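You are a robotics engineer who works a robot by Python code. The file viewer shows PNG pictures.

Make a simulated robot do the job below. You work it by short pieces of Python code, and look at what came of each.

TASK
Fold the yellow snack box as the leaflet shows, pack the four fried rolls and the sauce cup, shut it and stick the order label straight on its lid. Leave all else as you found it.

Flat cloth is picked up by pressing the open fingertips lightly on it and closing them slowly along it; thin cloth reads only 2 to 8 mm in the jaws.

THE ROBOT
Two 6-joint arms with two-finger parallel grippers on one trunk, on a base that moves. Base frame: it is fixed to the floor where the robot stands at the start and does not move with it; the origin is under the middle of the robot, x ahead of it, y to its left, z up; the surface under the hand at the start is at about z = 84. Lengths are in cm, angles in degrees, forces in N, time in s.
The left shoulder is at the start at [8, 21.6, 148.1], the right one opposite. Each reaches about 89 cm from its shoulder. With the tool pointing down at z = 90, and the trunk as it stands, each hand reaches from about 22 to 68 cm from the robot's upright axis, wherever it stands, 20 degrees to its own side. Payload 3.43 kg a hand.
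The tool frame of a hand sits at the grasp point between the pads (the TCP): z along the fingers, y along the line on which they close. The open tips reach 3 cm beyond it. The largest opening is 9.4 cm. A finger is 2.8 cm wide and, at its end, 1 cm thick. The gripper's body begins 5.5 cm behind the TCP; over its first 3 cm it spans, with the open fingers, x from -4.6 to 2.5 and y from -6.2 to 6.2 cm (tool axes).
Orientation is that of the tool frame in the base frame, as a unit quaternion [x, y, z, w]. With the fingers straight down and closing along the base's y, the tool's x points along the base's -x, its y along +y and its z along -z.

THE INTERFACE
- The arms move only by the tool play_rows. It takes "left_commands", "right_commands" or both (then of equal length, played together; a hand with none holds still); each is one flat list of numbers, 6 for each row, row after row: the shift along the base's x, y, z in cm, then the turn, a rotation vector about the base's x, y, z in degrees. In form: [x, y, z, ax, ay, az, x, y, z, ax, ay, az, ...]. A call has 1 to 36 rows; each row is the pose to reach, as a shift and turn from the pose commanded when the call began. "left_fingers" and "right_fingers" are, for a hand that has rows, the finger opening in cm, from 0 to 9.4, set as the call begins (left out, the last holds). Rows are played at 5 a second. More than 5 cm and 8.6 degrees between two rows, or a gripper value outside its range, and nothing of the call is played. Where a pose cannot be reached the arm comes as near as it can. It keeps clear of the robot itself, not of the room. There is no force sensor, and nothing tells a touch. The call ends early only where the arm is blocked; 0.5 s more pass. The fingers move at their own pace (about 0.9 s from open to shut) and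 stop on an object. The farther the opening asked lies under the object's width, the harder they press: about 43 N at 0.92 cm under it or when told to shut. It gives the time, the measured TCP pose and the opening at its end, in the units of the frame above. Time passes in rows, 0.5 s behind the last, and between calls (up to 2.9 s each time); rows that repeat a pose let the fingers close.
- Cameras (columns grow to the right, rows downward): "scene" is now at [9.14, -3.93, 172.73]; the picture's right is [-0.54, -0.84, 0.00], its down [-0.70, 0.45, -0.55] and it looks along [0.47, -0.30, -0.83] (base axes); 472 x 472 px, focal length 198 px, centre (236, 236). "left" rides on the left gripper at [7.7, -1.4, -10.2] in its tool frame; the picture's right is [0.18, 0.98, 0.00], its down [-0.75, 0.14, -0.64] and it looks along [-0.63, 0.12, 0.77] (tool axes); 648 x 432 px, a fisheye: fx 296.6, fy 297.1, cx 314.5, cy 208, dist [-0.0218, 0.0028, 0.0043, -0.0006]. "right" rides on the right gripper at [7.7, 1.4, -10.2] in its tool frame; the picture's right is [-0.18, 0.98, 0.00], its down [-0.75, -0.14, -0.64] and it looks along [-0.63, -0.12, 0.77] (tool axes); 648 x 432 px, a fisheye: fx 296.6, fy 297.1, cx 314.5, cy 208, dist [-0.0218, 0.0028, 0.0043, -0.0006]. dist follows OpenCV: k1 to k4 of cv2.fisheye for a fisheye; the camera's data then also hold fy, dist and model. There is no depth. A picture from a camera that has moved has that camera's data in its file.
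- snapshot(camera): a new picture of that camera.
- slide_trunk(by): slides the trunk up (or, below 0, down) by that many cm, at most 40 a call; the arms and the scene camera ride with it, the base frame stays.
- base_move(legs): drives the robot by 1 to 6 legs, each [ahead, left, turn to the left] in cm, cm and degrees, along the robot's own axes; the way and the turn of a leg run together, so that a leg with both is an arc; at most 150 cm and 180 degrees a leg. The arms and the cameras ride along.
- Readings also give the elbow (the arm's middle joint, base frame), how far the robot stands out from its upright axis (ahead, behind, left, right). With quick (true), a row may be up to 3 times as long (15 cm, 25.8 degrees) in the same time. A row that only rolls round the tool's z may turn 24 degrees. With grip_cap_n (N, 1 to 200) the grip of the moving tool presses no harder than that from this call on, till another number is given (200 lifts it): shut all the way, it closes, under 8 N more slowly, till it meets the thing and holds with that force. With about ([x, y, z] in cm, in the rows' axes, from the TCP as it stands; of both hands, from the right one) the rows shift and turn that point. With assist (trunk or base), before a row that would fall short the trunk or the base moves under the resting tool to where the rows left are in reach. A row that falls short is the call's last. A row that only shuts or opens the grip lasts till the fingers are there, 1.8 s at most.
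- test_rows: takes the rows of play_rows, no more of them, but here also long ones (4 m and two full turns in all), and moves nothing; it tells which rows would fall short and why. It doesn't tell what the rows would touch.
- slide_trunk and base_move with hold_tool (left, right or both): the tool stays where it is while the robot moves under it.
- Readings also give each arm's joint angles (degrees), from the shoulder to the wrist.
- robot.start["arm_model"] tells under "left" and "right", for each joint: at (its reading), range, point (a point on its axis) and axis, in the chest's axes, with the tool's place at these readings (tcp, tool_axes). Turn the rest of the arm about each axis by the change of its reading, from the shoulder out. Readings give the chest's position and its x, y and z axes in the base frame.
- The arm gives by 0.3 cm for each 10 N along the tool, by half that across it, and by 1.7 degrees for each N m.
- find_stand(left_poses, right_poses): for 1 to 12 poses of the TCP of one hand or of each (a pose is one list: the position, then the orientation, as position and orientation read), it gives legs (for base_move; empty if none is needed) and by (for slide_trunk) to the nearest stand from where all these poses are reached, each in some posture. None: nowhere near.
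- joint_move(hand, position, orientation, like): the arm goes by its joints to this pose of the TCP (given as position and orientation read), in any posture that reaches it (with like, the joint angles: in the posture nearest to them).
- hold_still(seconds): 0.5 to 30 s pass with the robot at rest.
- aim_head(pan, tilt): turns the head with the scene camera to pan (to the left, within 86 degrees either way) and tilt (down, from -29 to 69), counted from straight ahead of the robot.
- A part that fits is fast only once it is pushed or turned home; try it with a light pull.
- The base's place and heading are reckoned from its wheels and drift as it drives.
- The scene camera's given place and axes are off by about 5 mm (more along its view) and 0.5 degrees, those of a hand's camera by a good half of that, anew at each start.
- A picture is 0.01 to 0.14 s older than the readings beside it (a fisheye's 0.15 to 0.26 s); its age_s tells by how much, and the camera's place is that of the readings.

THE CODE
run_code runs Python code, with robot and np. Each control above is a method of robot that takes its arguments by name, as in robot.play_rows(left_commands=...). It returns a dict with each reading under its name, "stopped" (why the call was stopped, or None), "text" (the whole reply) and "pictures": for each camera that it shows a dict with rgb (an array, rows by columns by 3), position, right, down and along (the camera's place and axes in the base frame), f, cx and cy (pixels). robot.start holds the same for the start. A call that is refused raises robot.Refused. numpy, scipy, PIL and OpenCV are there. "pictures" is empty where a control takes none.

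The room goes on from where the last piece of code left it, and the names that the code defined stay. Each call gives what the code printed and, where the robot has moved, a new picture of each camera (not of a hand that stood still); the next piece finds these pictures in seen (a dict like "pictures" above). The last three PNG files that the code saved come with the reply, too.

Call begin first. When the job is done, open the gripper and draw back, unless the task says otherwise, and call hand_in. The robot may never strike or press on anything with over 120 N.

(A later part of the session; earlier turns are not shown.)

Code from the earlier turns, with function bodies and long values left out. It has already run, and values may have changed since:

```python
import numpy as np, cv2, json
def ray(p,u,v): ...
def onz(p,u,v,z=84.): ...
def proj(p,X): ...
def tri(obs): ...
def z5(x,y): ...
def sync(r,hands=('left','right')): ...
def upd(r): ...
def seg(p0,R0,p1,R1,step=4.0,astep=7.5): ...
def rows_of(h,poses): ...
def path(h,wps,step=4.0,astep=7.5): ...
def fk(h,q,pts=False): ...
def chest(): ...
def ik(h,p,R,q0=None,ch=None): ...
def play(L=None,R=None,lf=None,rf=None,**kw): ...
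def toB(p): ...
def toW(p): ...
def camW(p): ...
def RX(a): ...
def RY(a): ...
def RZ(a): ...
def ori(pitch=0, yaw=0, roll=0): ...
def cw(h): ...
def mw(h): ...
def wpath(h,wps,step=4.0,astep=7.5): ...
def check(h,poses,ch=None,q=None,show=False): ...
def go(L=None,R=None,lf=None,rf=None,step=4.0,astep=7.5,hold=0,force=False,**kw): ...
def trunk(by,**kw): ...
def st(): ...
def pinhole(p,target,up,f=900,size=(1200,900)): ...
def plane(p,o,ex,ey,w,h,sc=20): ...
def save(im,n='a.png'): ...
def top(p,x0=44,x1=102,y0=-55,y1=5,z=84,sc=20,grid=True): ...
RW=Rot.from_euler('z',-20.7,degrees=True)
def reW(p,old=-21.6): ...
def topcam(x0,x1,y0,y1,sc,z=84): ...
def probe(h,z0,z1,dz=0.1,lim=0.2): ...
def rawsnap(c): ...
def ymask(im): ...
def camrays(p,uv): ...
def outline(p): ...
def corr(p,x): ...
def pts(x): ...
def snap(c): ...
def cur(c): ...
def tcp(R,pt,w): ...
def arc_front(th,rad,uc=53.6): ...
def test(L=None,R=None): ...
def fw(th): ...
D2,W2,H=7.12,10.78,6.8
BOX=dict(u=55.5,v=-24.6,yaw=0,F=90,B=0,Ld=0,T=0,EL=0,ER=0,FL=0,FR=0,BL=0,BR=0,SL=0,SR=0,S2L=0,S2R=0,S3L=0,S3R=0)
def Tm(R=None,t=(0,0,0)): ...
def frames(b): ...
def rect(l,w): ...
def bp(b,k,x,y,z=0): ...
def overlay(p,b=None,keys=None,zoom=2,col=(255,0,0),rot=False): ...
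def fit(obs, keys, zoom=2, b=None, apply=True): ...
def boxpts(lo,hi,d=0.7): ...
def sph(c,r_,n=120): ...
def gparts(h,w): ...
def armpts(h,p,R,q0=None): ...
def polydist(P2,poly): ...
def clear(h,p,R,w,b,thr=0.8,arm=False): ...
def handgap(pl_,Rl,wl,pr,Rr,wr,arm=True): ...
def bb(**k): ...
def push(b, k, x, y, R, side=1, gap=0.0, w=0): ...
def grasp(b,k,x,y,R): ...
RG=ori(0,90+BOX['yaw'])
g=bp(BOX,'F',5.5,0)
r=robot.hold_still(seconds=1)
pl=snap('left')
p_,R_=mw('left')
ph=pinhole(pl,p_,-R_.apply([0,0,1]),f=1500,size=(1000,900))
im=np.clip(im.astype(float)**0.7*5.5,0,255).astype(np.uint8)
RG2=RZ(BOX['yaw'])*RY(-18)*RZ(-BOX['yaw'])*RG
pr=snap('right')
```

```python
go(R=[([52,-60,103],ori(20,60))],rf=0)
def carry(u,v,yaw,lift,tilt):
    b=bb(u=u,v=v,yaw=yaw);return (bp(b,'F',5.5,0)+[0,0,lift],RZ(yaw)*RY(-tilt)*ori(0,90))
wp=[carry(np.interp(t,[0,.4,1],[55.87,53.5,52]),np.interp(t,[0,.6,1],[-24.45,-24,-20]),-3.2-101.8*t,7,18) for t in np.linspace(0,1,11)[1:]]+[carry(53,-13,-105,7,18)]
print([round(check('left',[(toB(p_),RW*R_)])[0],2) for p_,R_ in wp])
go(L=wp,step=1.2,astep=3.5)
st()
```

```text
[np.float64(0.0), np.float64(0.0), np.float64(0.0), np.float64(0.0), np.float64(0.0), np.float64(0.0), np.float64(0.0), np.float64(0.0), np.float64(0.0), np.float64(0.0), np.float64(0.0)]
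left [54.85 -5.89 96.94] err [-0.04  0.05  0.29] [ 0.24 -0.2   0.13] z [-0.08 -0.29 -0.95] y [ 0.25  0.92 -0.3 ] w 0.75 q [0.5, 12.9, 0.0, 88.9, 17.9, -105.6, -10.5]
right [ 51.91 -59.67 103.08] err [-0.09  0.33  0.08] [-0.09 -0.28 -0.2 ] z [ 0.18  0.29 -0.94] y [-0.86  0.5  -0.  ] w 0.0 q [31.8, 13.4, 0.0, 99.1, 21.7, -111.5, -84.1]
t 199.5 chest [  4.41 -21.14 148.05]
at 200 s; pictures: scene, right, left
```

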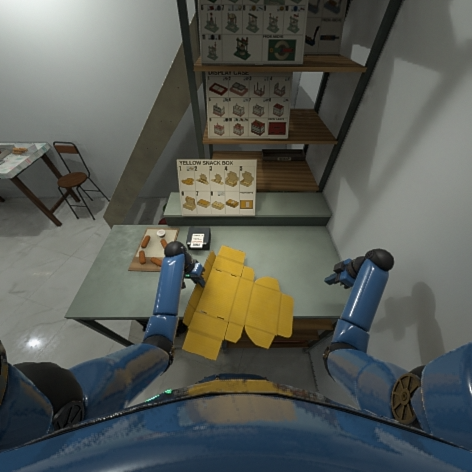

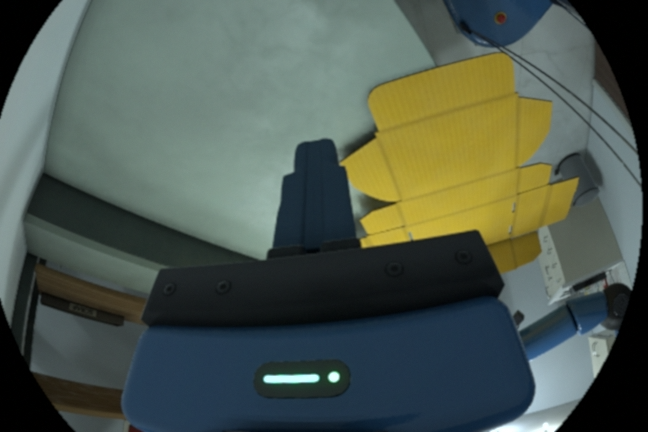

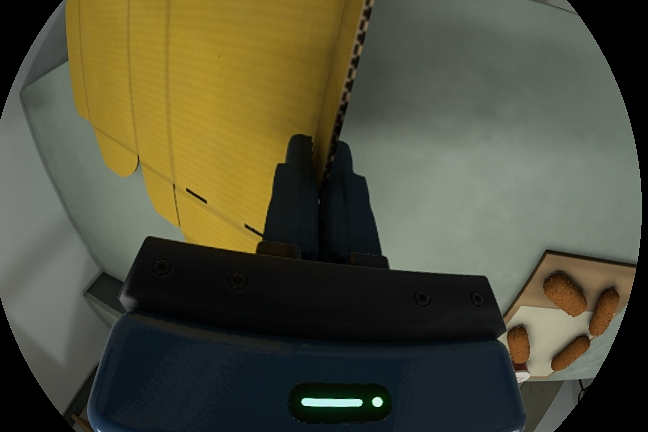

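```python
go(L=[carry(53,-13,-105,3,8),carry(53,-13,-105,0.1,2)],step=0.7,astep=2.5)
go(L=[(None,None)],lf=4,hold=4)
go(L=[(cw('left')[0]+[0,0,8],None),([52,-8,101],ori(0,-15))],lf=9.4)
BOX.update(u=53,v=-13,yaw=-105,F=85)
pl=snap('left');save(overlay(pl));save(overlay(snap('scene'),zoom=4)[700:1600,500:1500],'b.png')
```

```text
at 206 s; pictures: scene, left, a.png, b.png
```

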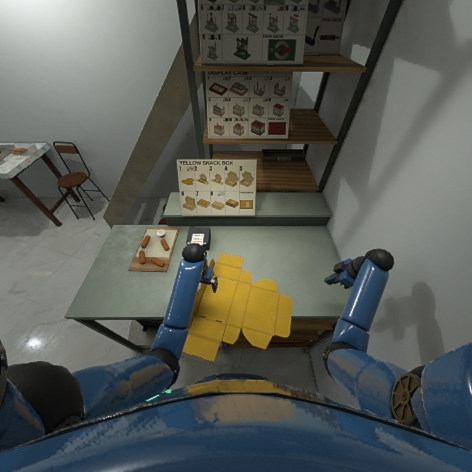

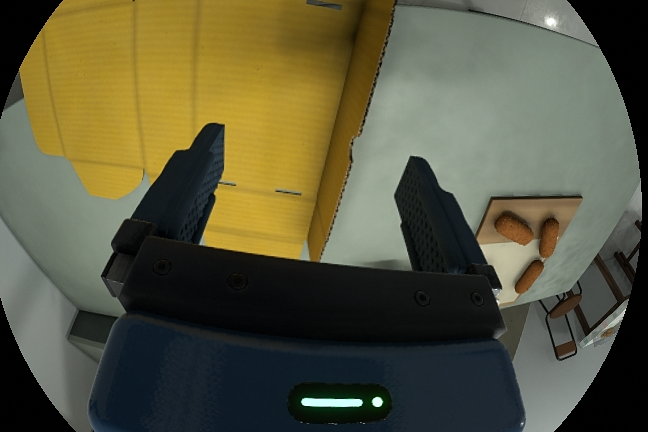

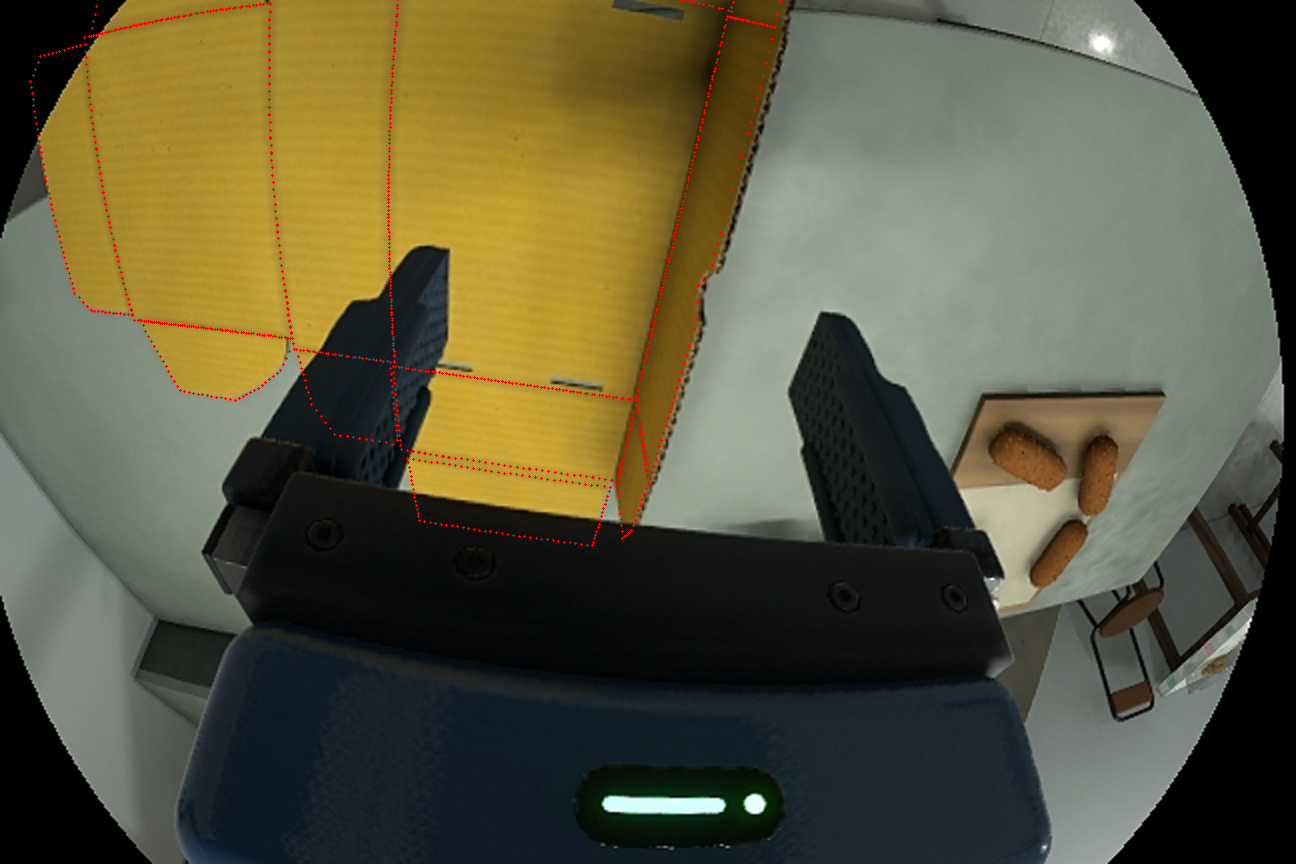

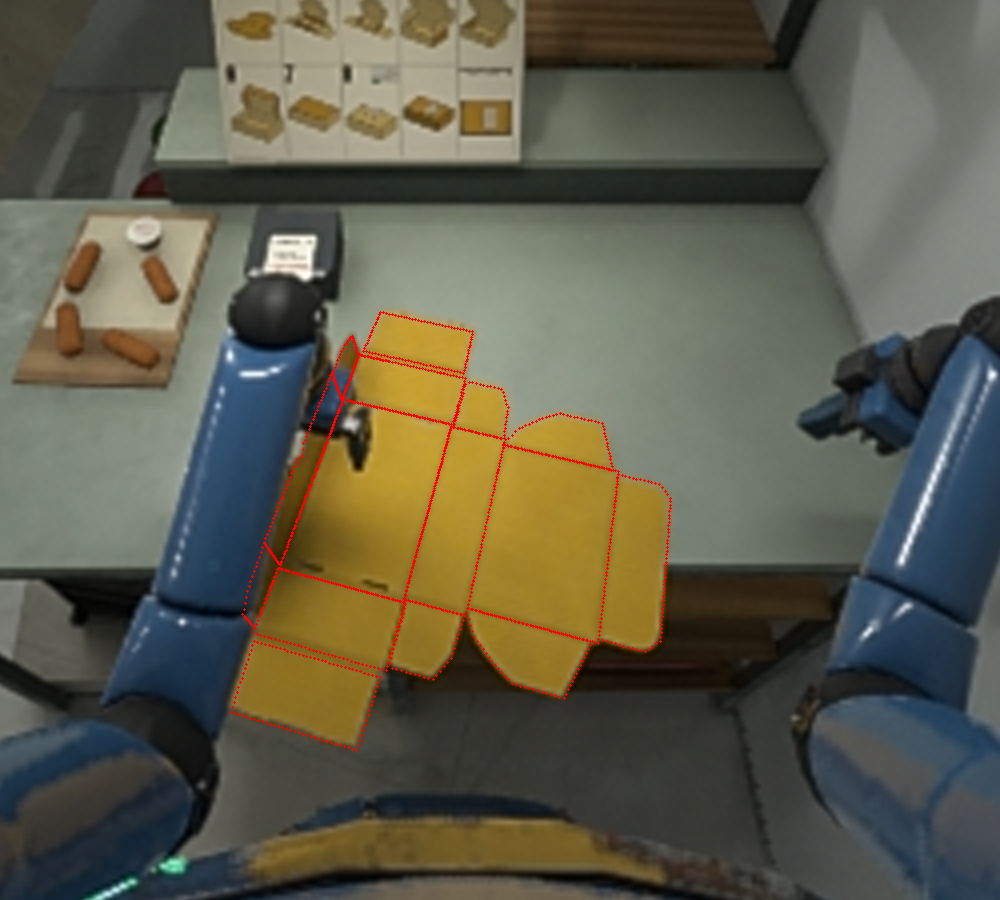

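```python
BOX['F']=83
def bx(x,y,z,b=None): return bp(b or BOX,'base',x,y,z)
def bo(pitch,yaw=0,roll=0): return ori(pitch,yaw+BOX['yaw'],roll)
RHL=bo(25,0)
hold_l=lambda dz:(tcp(RHL,[1.4,0,3],bx(-1.2,0,0.1+dz)),RHL)
print(clear('left',*hold_l(0.3),7,BOX,1.5),ik('left',toB(hold_l(0)[0]),RW*RHL))
RP=bo(50,180)
def pol(r_,ph,y): return (tcp(RP,[-1.4,0,3],bx(D2+r_*np.cos(np.radians(ph)),y,r_*np.sin(np.radians(ph)))),RP)
s0=(tcp(RP,[-1.4,0,3],bx(36,-5.5,-3)),RP);s1=(tcp(RP,[-1.4,0,3],bx(31.6,-5.5,-3)),RP)
for p_,R_ in [s0,s1,pol(24.5,0,-5.5),pol(24,20,-5),pol(22,45,-3),pol(16,58,-1),pol(10,65,0),pol(5.3,75,0)]:
    print(p_,clear('right',p_,R_,0,BOX,1.2,arm=True),np.round(ik('right',toB(p_),RW*R_)[0]),round(ik('right',toB(p_),RW*R_)[1],2),handgap(*hold_l(0),7,p_,R_,0))
for t in(90,110,120,135):
    b=bb(B=t);p_,R_=push(b,'B',5,0,RP)
    print(t,clear('right',p_,R_,0,b,1.2,arm=True),clear('left',*hold_l(0.3),7,b,0.5,arm=True),handgap(*hold_l(0),7,p_,R_,0))
for ld in(-10,-20,-30): print(ld,clear('left',*hold_l(0.3),7,bb(B=135,Ld=ld),0.5,arm=True),clear('right',p_,R_,0,bb(B=135,Ld=ld),0.5))
```

```text
{'f+:base': 0.3, 'f+:table': 0.6, 'f-:base': 0.3, 'f-:table': 0.6} (array([  -4.34,   13.4 ,    0.  ,   69.63,   24.61,  -87.84, -101.94]), np.float64(2.448338202302715e-08))
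[ 37.54 -49.44  82.01] {} [  45.   -1.    0.   66.   41.  -95. -128.] 0.0 34.7
[ 38.68 -45.19  82.01] {'f+:T': 0.6, 'f-:T': 0.6} [  37.   -4.    0.   70.   45.  -90. -123.] 0.0 30.6
[ 38.68 -45.21  85.01] {'f+:T': -0.1, 'f-:T': -0.1} [  37.   -7.    0.   78.   45.  -95. -119.] 0.0 30.3
[ 39.66 -43.46  93.21] {} [  33.  -11.    0.   98.   48. -102. -105.] 0.0 29.2
[ 43.41 -37.22 100.56] {} [  19.  -11.    0.  111.   51. -100.  -85.] 0.0 22.8
[ 47.17 -30.9   98.57] {} [  5.  -7.   0. 104.  49. -88. -79.] 0.0 15.5
[ 49.24 -27.05  94.07] {} [ -2.  -4.   0.  92.  49. -77. -81.] 0.0 11.2
[ 49.97 -24.29  90.13] {} [ -6.  -1.   0.  82.  50. -69. -83.] 0.0 8.5
90 {'f+:B': 0.0, 'f+:Ld': 0.5, 'f-:B': 0.0, 'f-:Ld': 0.5} {'f+:base': 0.3, 'f-:base': 0.3} 7.8
110 {'f+:B': 0.0, 'f+:Ld': 0.4, 'f-:B': 0.0, 'f-:Ld': 0.4} {'f+:base': 0.3, 'f-:base': 0.3} 5.9
120 {'f+:B': 0.0, 'f+:Ld': 0.3, 'f-:B': 0.0, 'f-:Ld': 0.3} {'f+:base': 0.3, 'f-:base': 0.3, 'body:Ld': -0.1, 'wrist:T': -0.1, 'arm:T': -0.1} 4.9
135 {'f+:B': 0.0, 'f+:Ld': 0.4, 'f-:B': 0.0, 'f-:Ld': 0.4} {'f+:base': 0.3, 'f+:Ld': -0.1, 'f-:base': 0.3, 'f-:Ld': -0.1, 'body:Ld': -0.1, 'wrist:Ld': -0.1, 'wrist:T': -0.1, 'arm:T': -0.1} 3.8
-10 {'f+:base': 0.3, 'f-:base': 0.3, 'body:Ld': -0.1, 'wrist:Ld': 0.1, 'wrist:T': -0.1, 'arm:T': -0.0} {'f+:B': 0.0, 'f+:Ld': 0.4, 'f-:B': 0.0, 'f-:Ld': 0.4}
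-20 {'f+:base': 0.3, 'f-:base': 0.3, 'body:Ld': 0.2, 'wrist:Ld': -0.1, 'wrist:T': -0.1, 'arm:T': -0.1} {'f+:B': 0.0, 'f+:Ld': 0.4, 'f-:B': 0.0, 'f-:Ld': 0.4}
-30 {'f+:base': 0.3, 'f-:base': 0.3, 'body:Ld': 0.1} {'f+:B': 0.0, 'f+:Ld': 0.4, 'f-:B': 0.0, 'f-:Ld': 0.4}
at 206 s; pictures: none, as the robot has not moved
```

```python
go(L=[hold_l(9),hold_l(0.6)],lf=7,R=[([40,-56,98],ori(35,70)),(s0[0]+[0,0,8],RP),s0])
go(L=[hold_l(-0.4)],step=0.3)
go(R=[s1],step=1)
st()
go(R=[pol(24.5,0,-5.5),pol(24.3,10,-5.3),pol(24,20,-5),pol(23.2,33,-4),pol(22,45,-3)],step=1.2)
st()
```

```text
left [ 53.25 -11.94  87.6 ] err [-0.06 -0.1   0.44] [-0.37  0.05  0.26] z [-0.11 -0.41 -0.9 ] y [ 0.97 -0.25  0.  ] w 7.02 q [-4.3, 13.2, 0.0, 69.9, 25.0, -87.9, -101.8]
right [ 38.68 -45.17  82.15] err [0.   0.02 0.14] [ 0.16 -0.15  0.02] z [ 0.2   0.74 -0.64] y [-0.97  0.26 -0.  ] w 0.0 q [37.1, -4.3, 0.0, 70.1, 45.1, -90.5, -122.8]
t 212.6 chest [  4.43 -21.21 148.17]
left [ 53.28 -11.94  87.6 ] err [-0.03 -0.1   0.44] [-0.27 -0.    0.37] z [-0.11 -0.41 -0.9 ] y [ 0.97 -0.25  0.  ] w 7.02 q [-4.3, 13.2, 0.0, 69.9, 25.0, -87.9, -101.7]
right [ 43.55 -37.11 100.72] err [0.14 0.1  0.16] [ 0.01 -0.01  0.07] z [ 0.2   0.74 -0.64] y [-0.97  0.26 -0.  ] w 0.0 q [18.4, -10.7, 0.0, 111.2, 50.9, -99.8, -84.5]
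t 217.2 chest [  4.28 -21.16 148.03]
at 217 s; pictures: scene, right, left
```

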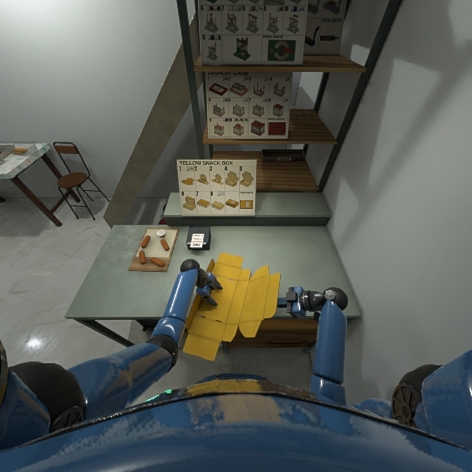

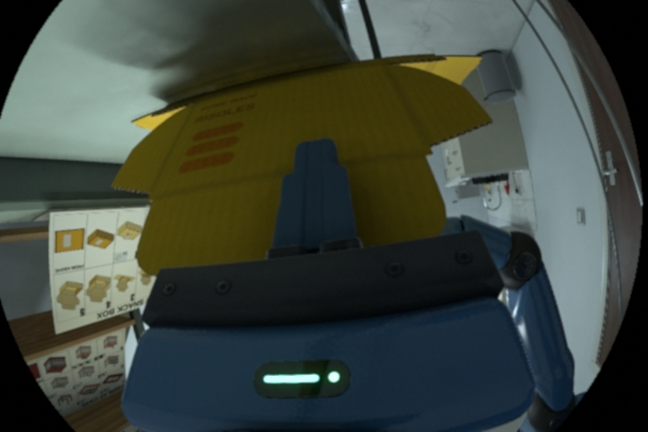

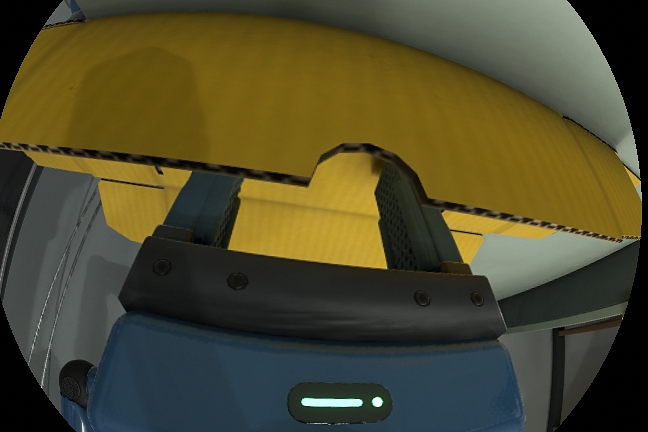

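```python
go(R=[pol(20,53,-2),pol(16,62,-1),pol(10,70,0),pol(7.5,74,0),push(bb(B=80),'B',5,0,RP),push(bb(B=90),'B',5,0,RP)],step=0.8)
st()
save(overlay(snap('scene'),bb(B=90),zoom=4)[700:1600,500:1500],'b.png')
save(overlay(snap('right'),bb(B=90),rot=True))
```

```text
left [ 53.35 -11.84  87.62] err [0.04 0.   0.46] [-0.05 -0.04 -0.21] z [-0.11 -0.41 -0.91] y [ 0.96 -0.26  0.  ] w 7.02 q [-4.3, 13.5, 0.0, 69.6, 24.6, -88.0, -102.1]
right [ 50.32 -23.32  91.18] err [ 0.02 -0.24  0.1 ] [-0.42 -0.19 -0.18] z [ 0.2   0.73 -0.65] y [-0.97  0.26 -0.01] w 0.0 q [-8.1, -0.9, 0.0, 84.3, 49.0, -68.6, -80.2]
t 223.3 chest [  4.43 -21.31 148.04]
at 223 s; pictures: scene, right, b.png, a.png
```

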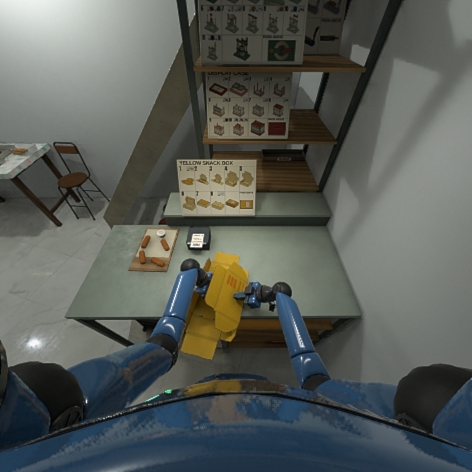

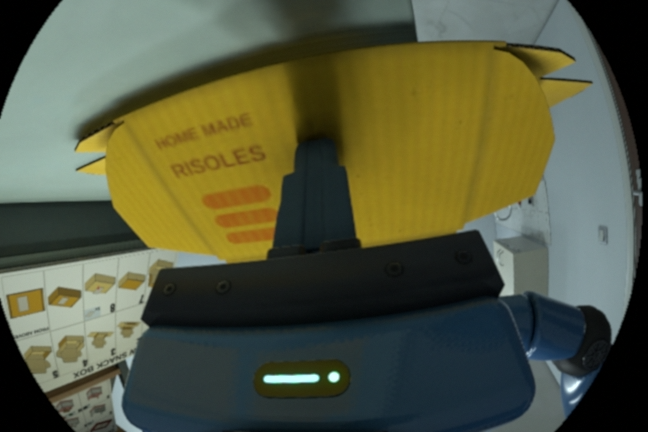

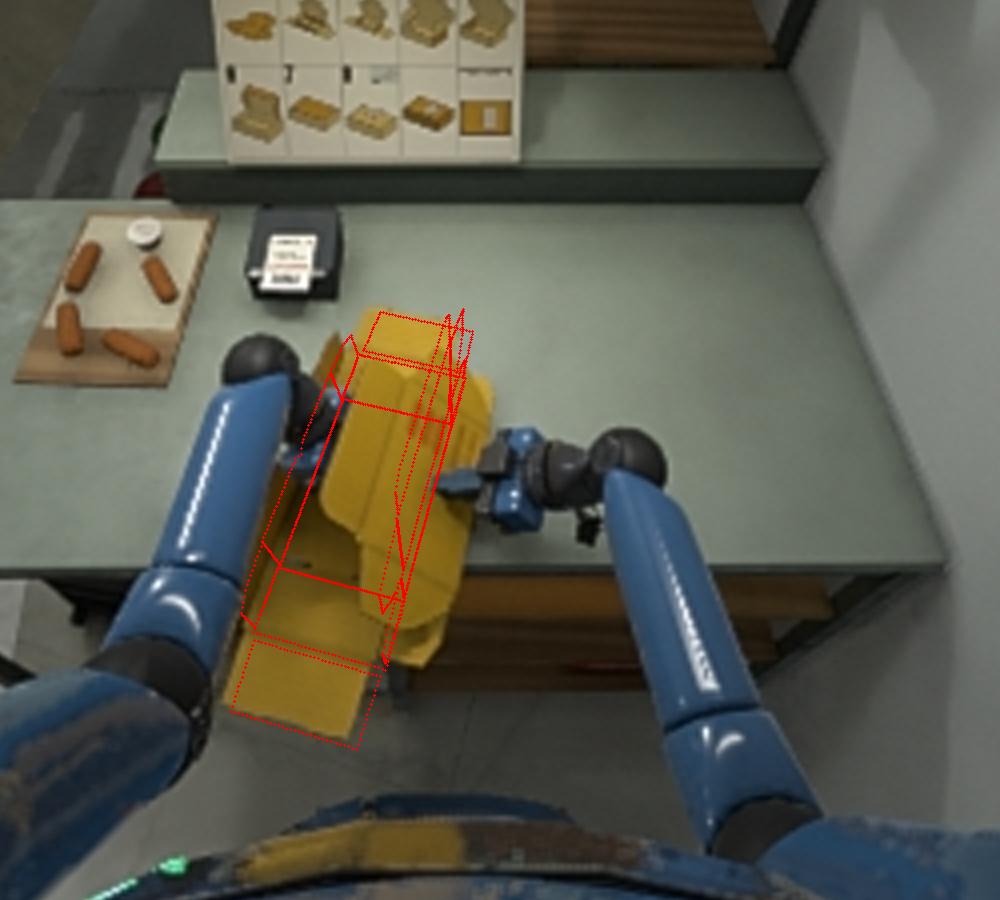

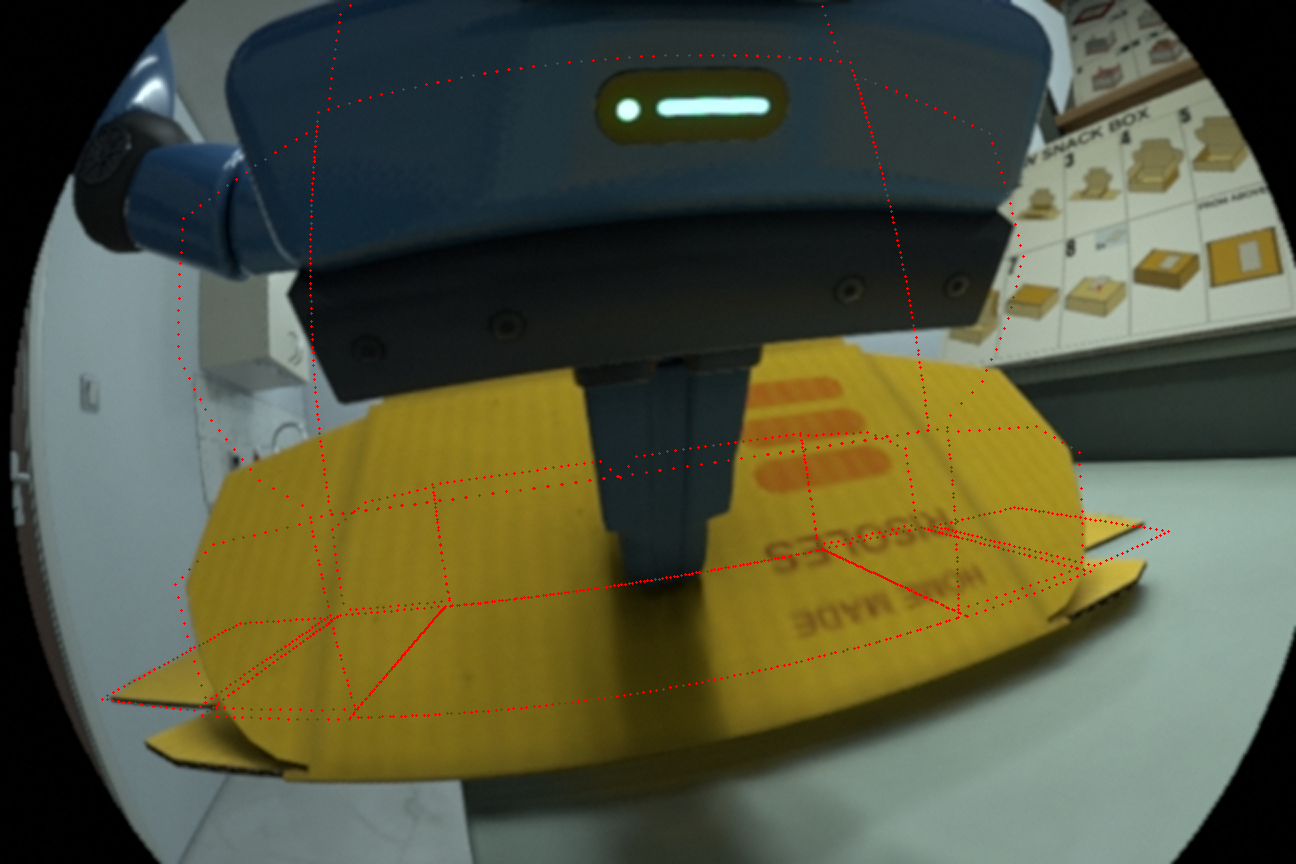

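```python
go(R=[pol(10,50,0),pol(16,35,0)],step=0.8)
go(R=[([36,-36,96],ori(35,30)),([34,-30,97],ori(30,5))],rf=9.4)
pr=snap('right');ps=snap('scene')
b=bb(B=5,Ld=75,v=-12)
save(overlay(ps,b,zoom=4)[700:1600,500:1500],'b.png')
save(overlay(pr,b))
```

```text
at 230 s; pictures: scene, right, b.png, a.png
```

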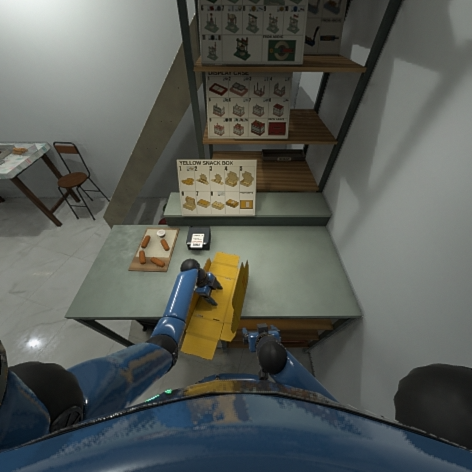

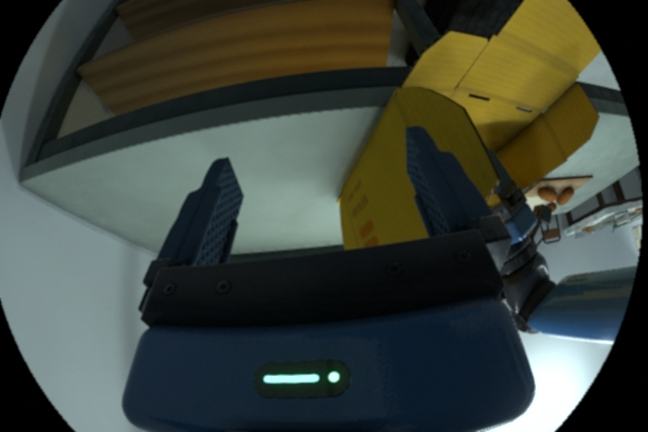

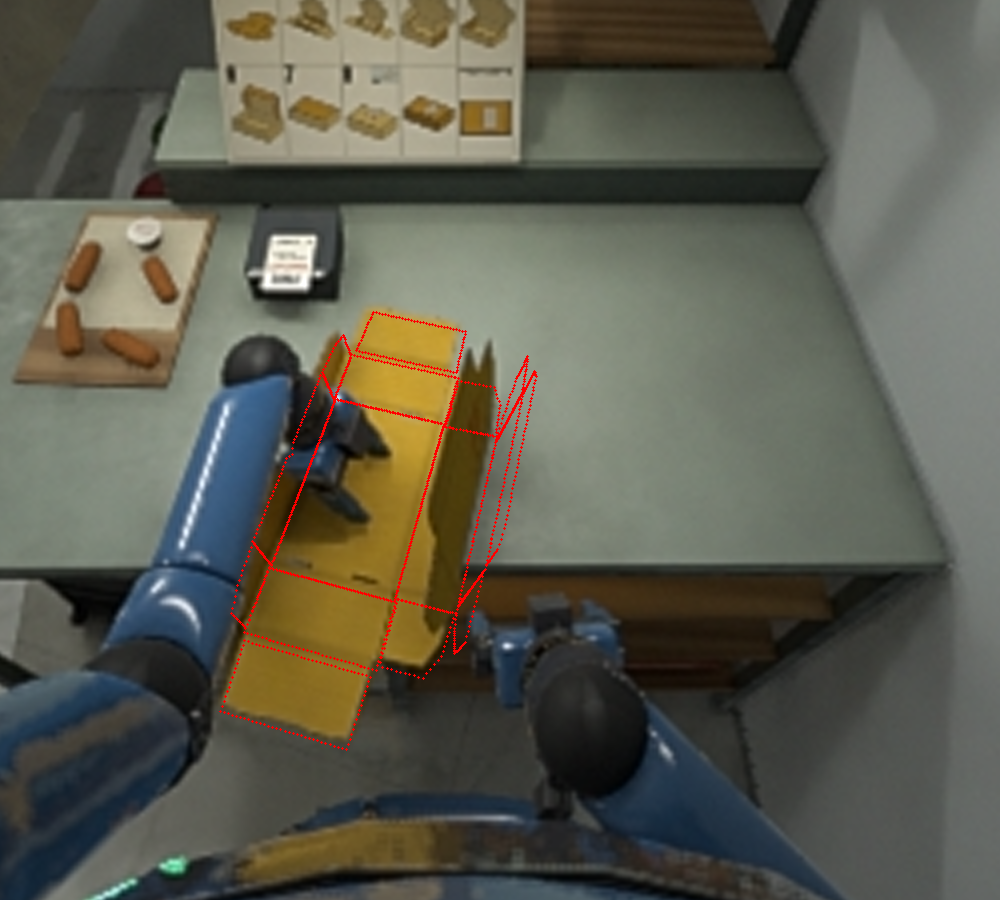

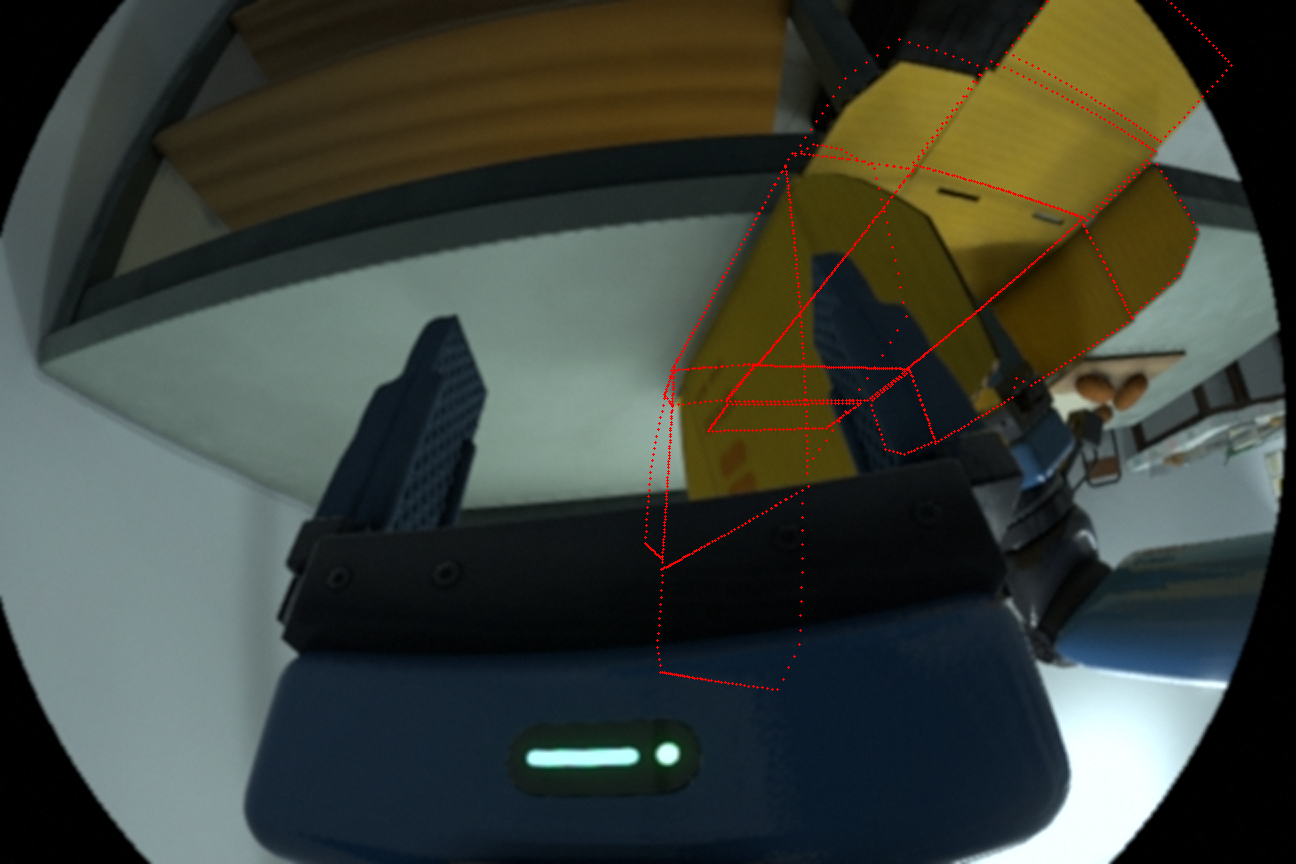

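```python
go(R=[([33,-36,97],ori(30,10)),([40,-44,97],ori(42,55))])
pr=snap('right');ps=snap('scene')
b=bb(B=14,Ld=78,v=-11.9,u=53.3)
save(overlay(ps,b,zoom=4)[700:1600,500:1500],'b.png')
save(overlay(pr,b))
```

```text
NOTE right hand out of reach, approached as far as the arm can row 6 (row 6: the arm would meet the robot's body; short by 0.5 cm and 2.0 degrees)
STOPPED None
Traceback (most recent call last):
  File "code45", line 2, in <module>
    go(R=[([33,-36,97],ori(30,10)),([40,-44,97],ori(42,55))])
    ~~^^^^^^^^^^^^^^^^^^^^^^^^^^^^^^^^^^^^^^^^^^^^^^^^^^^^^^^
  File "code7", line 29, in go
    return play(a,b,lf,rf,**kw)
  File "code5", line 21, in play
    raise RuntimeError('stopped: '+r['text'][:400])
RuntimeError: stopped: time: 231.9
left_position: [45.68, -30.07, 87.66]
left_orientation: [0.87, 0.443, -0.195, 0.099]
left_grip_width: 7.01
left_joint angles: [-4.4, 13.3, 0.0, 69.8, 24.8, -87.9, -102.1]
left_elbow: [22.69, -9.39, 113.6]
right_position: [20.23, -50.58, 97.17]
right_orientation: [-0.104, 0.944, 0.044, 0.31]
right_grip_width: 9.34
right_joint angles: [16.0, -33.0, 0.0, 126.1, 29.6, -71.1, -54.2]
right_e
at 232 s; pictures: scene, right
```

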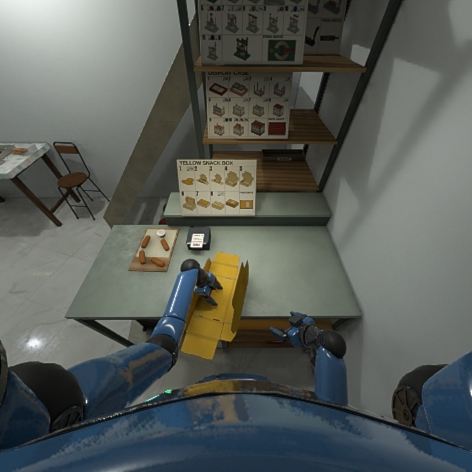

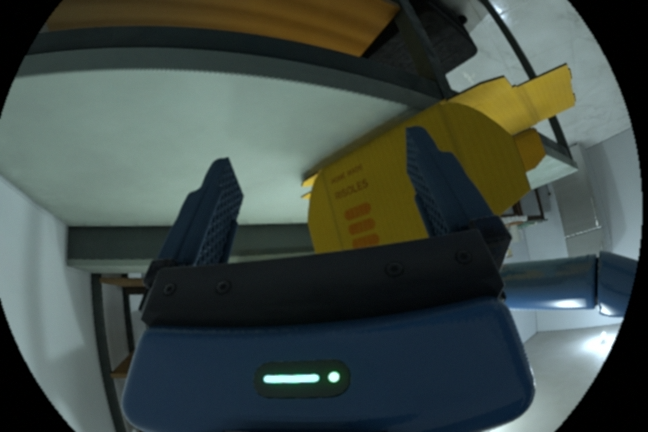

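```python
go(R=[([43,-44,96],ori(36,32)),([46,-44,95],ori(48,70))])
pr=snap('right');ps=snap('scene')
b=bb(B=14,Ld=78,v=-11.9,u=53.3)
save(overlay(ps,b,zoom=4)[700:1600,500:1500],'b.png')
save(overlay(pr,b))
```

```text
at 234 s; pictures: scene, right, b.png, a.png
```

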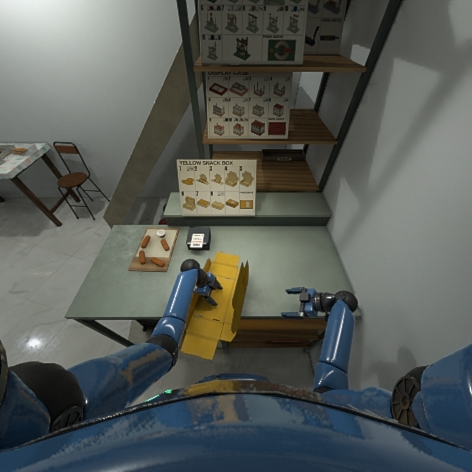

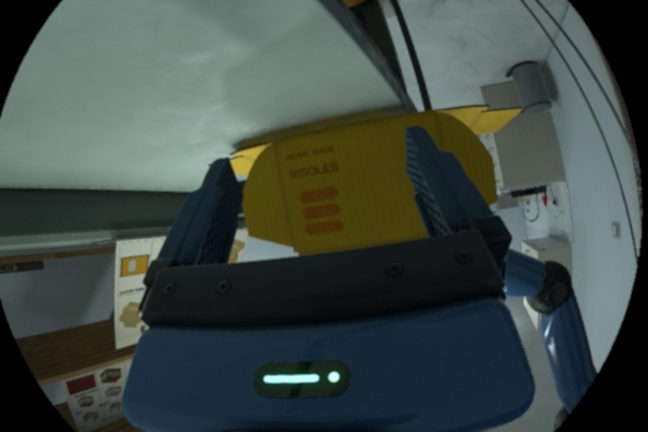

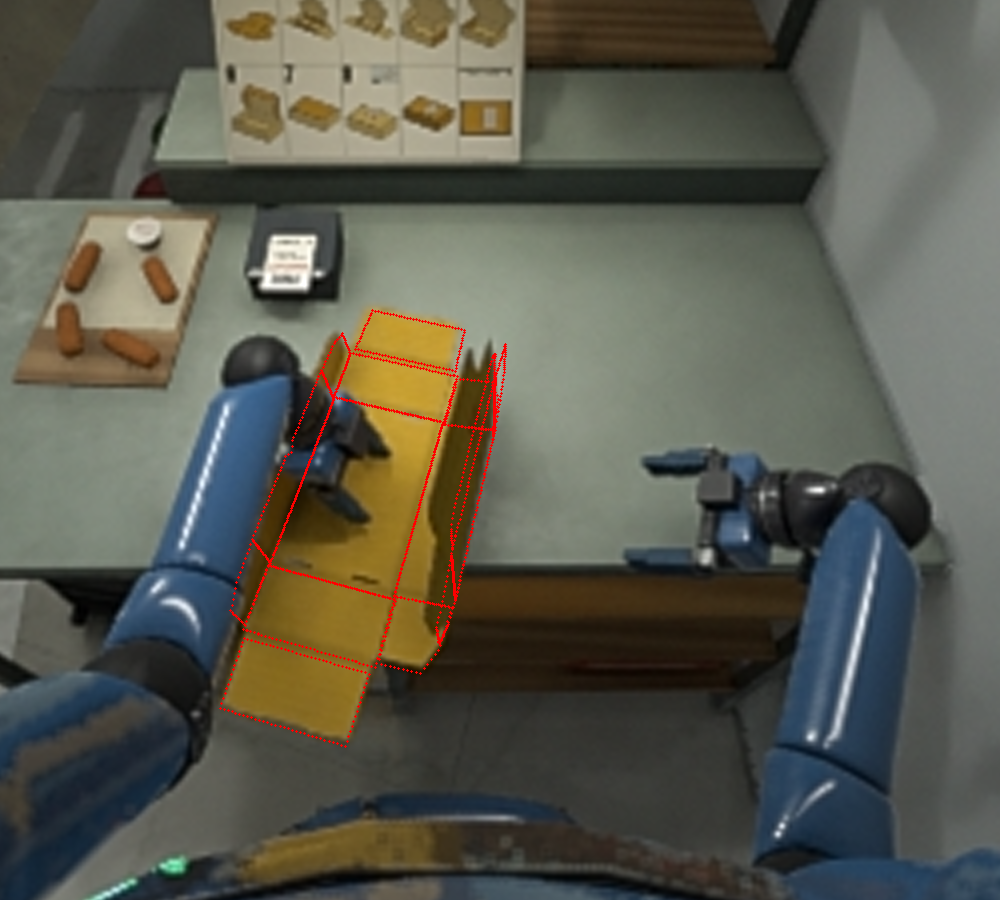

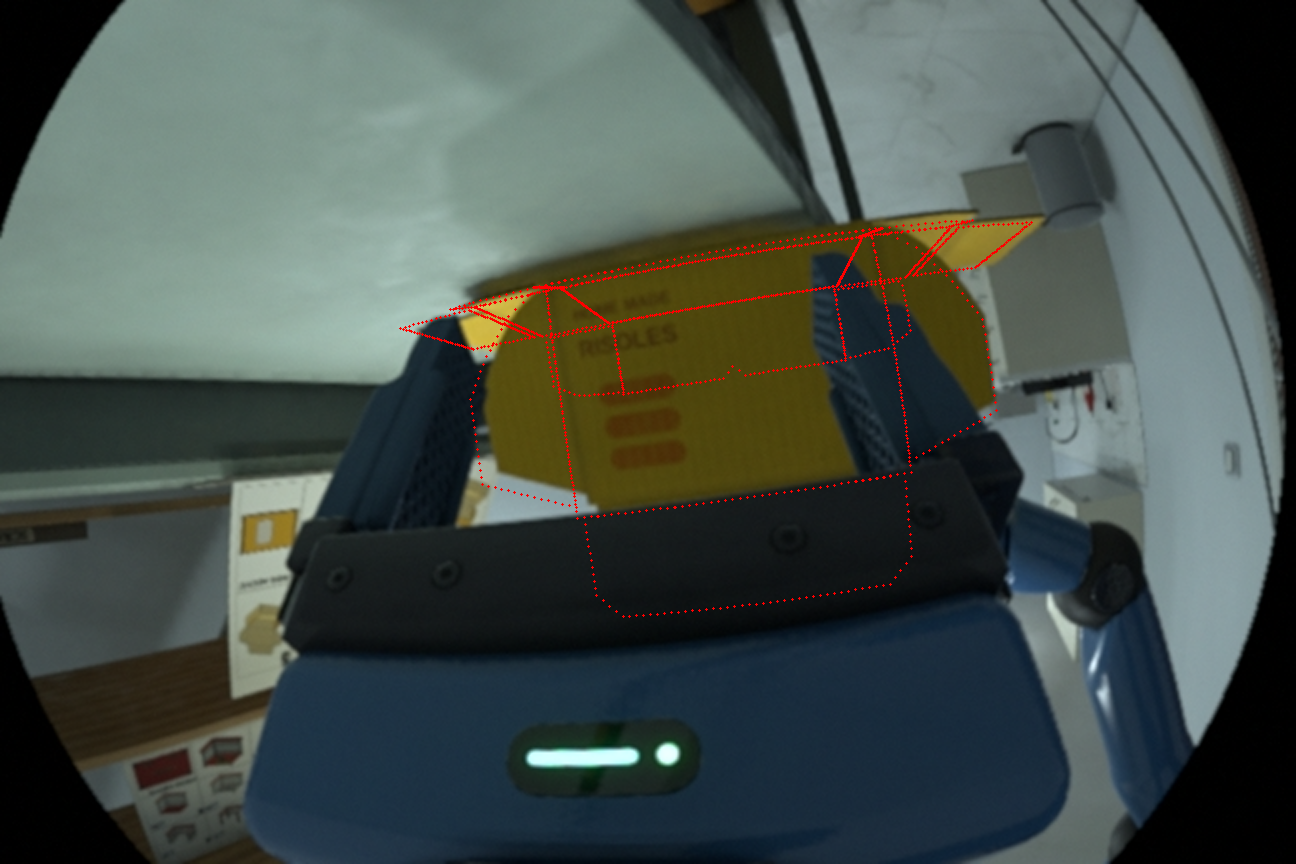

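```python
def sc4(x,y): return ((x+500+.5)/2-.5,(y+700+.5)/2-.5)
BOX.update(B=14,Ld=85,v=-11.9,u=53.3)
fit([(pr,'EL',5.85,-11.3,498,470),(pr,'Ld',13.95,9.7,588,505),(pr,'ER',5.85,11.3,998,400),(pr,'ER',5.85,6,985,318),(pr,'S3R',6.55,6.55,1045,215),(pr,'BR',6.7,5,978,212),
 (ps,'S3R',6.55,-6.55,*sc4(222,702)),(ps,'S3R',6.55,6.55,*sc4(347,735)),(ps,'S3L',6.55,6.55,*sc4(366,308)),(ps,'S3L',6.55,-6.55,*sc4(456,322)),(ps,'EL',5.85,-11.3,*sc4(490,340)),(ps,'BR',6.7,5,*sc4(424,665))],['u','v','yaw','B','Ld'])
save(overlay(ps,zoom=4)[700:1600,500:1500],'b.png')
save(overlay(pr))
```

```text
{'u': 52.62, 'v': -11.7, 'yaw': -103.16, 'B': 10.71, 'Ld': 87.31} res [-0.8  2.   0.8  0.1 -1.3  0.7 -0.5 -3.5 -2.5  1.8 -0.1  0.3  0.3  4.6  1.   4.8 -0.4  1.6  0.4  2.4  0.1  1.4  0.2  3.3]
at 234 s; pictures: b.png, a.png
```

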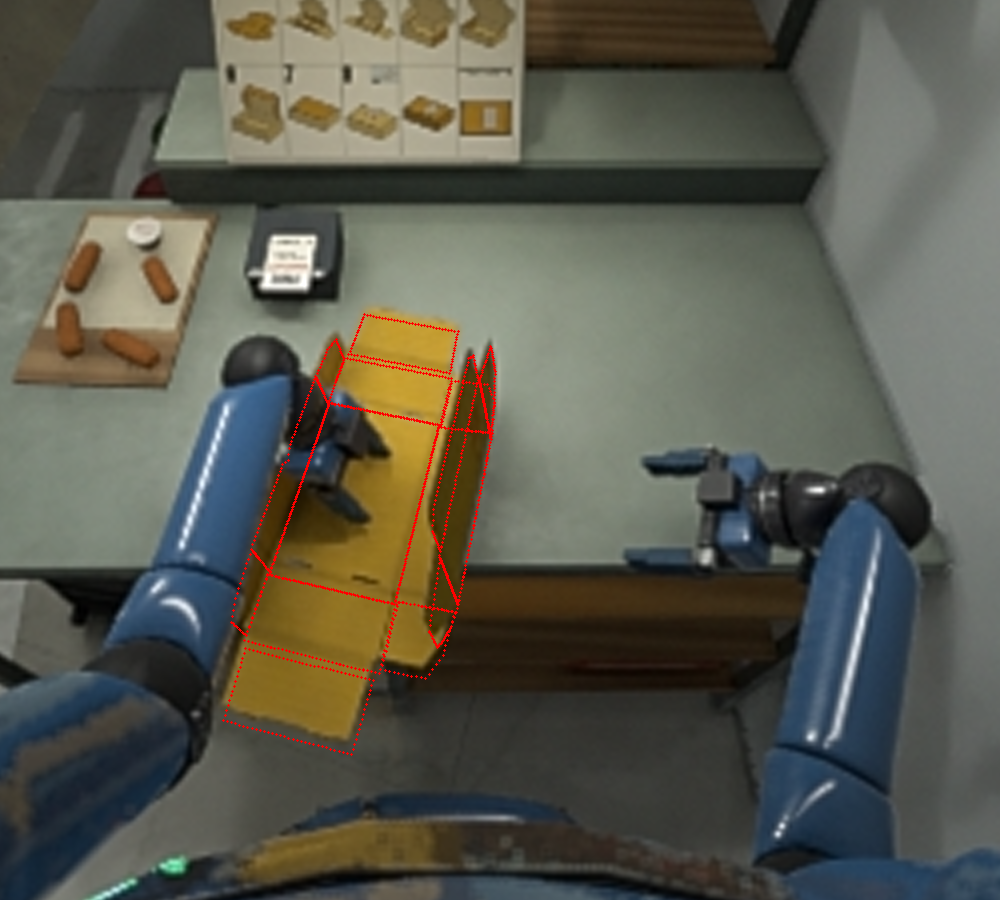

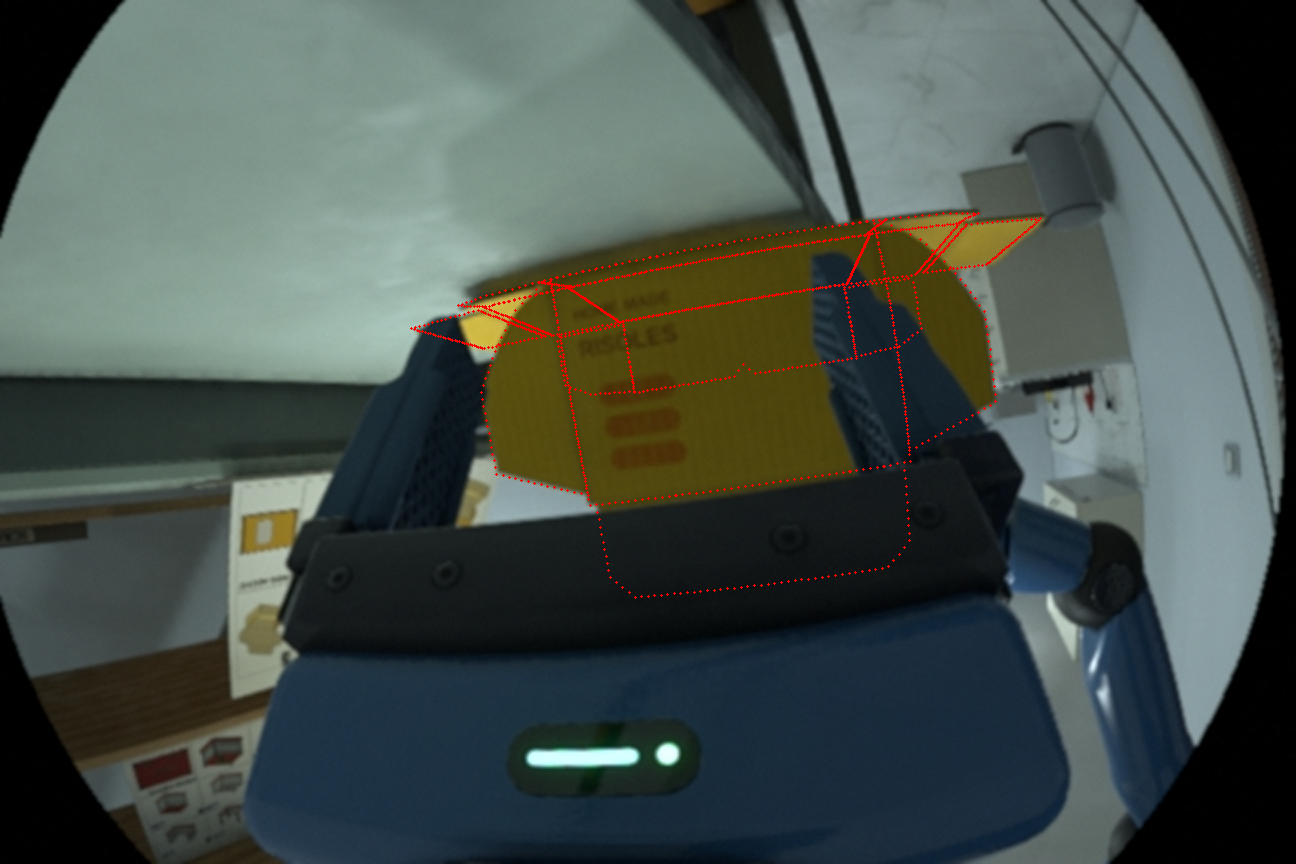

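```python
BOX.update(u=52.9,v=-11.8,yaw=-104,B=11)
RP=bo(50,180)
def backc(th,y,out=0,r0=4.9):
    t=np.radians(th);e=np.array([np.cos(t),np.sin(t)]);n=np.array([np.sin(t),-np.cos(t)])
    if th<40: c=6.9*e+0.15*n+2.0*np.array([-np.cos(np.radians(40)),-np.sin(np.radians(40))])
    else: c=r0*e+0.15*n
    return (tcp(RP,[-1.4,0,3],bx(D2+c[0]+out,y,c[1])),RP)
y0=-8.7
s0=backc(3,y0,5);s1=backc(3,y0)
for p_,R_ in [s0,s1]+[backc(t,y0) for t in (11,25,40,60)]:
    print(p_,clear('right',p_,R_,0,bb(B=11),1.0,arm=True),np.round(ik('right',toB(p_),RW*R_)[0]))
test(R=[(s0[0]+[0,0,8],RP),s0,s1,backc(40,y0)])
```

```text
[ 39.45 -29.77  83.93] {} [   4.  -13.    0.   82.   54.  -70. -101.]
[ 40.66 -24.91  83.93] {'f+:B': 0.9, 'f+:Ld': 0.9, 'f-:B': 0.9, 'f-:Ld': 0.9} [ -7. -12.   0.  81.  55. -62. -94.]
[ 40.69 -24.82  84.89] {'f+:B': 0.1, 'f+:BR': 0.7, 'f+:Ld': 0.1, 'f+:ER': 0.2, 'f-:B': 0.1, 'f-:Ld': 0.1, 'f-:ER': 0.9} [ -7. -12.   0.  83.  54. -62. -92.]
[ 40.8  -24.35  86.5 ] {'f+:B': -0.1, 'f+:BR': 0.7, 'f+:Ld': -0.1, 'f+:ER': -0.1, 'f-:B': -0.1, 'f-:Ld': -0.1, 'f-:ER': 0.9} [ -8. -13.   0.  87.  53. -63. -89.]
[ 41.03 -23.44  88.04] {'f+:B': -0.1, 'f+:BR': 0.7, 'f+:Ld': -0.1, 'f+:ER': -0.1, 'f-:B': -0.1, 'f-:Ld': -0.1, 'f-:ER': 0.9} [-10. -13.   0.  90.  52. -64. -85.]
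[ 41.34 -22.21  89.17] {'f+:Ld': -0.1, 'f+:ER': -0.1, 'f-:Ld': -0.1, 'f-:ER': 0.9} [-13. -13.   0.  92.  50. -63. -81.]
every row is in reach
at 234 s; pictures: scene
```

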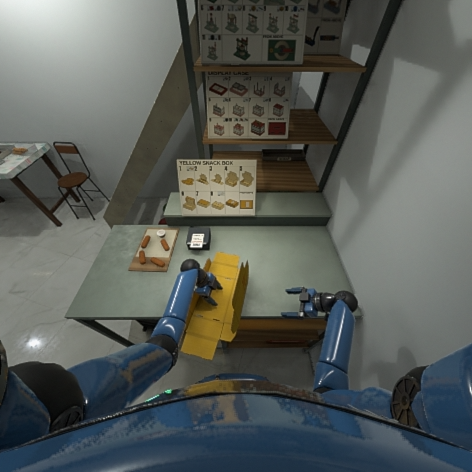

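```python
go(L=[(cw('left')[0]+[0,0,-0.15],None)],R=[(s0[0]+[0,-2,8],RP),s0],rf=0)
go(R=[s1],step=1)
a=snap('right')
go(R=[backc(t,y0) for t in range(8,56,4)],step=0.8)
st()
b=bb(B=55,Ld=70)
save(overlay(snap('scene'),b,zoom=4)[700:1600,500:1500],'b.png')
save(overlay(snap('right'),b,rot=True))
```

```text
left [ 53.37 -11.95  87.65] err [ 0.06 -0.11  0.64] [-0.17  0.   -0.42] z [-0.11 -0.41 -0.91] y [ 0.96 -0.27  0.  ] w 7.0 q [-4.3, 13.5, 0.0, 69.5, 24.7, -88.0, -102.3]
right [ 41.23 -22.88  88.61] err [ 0.03 -0.13 -0.16] [-0.06  0.07 -0.11] z [ 0.19  0.74 -0.64] y [-0.97  0.24  0.  ] w 0.0 q [-11.3, -13.3, 0.0, 91.5, 50.7, -63.7, -82.9]
t 239.8 chest [  4.39 -21.18 148.06]
at 240 s; pictures: scene, right, b.png, a.png
```

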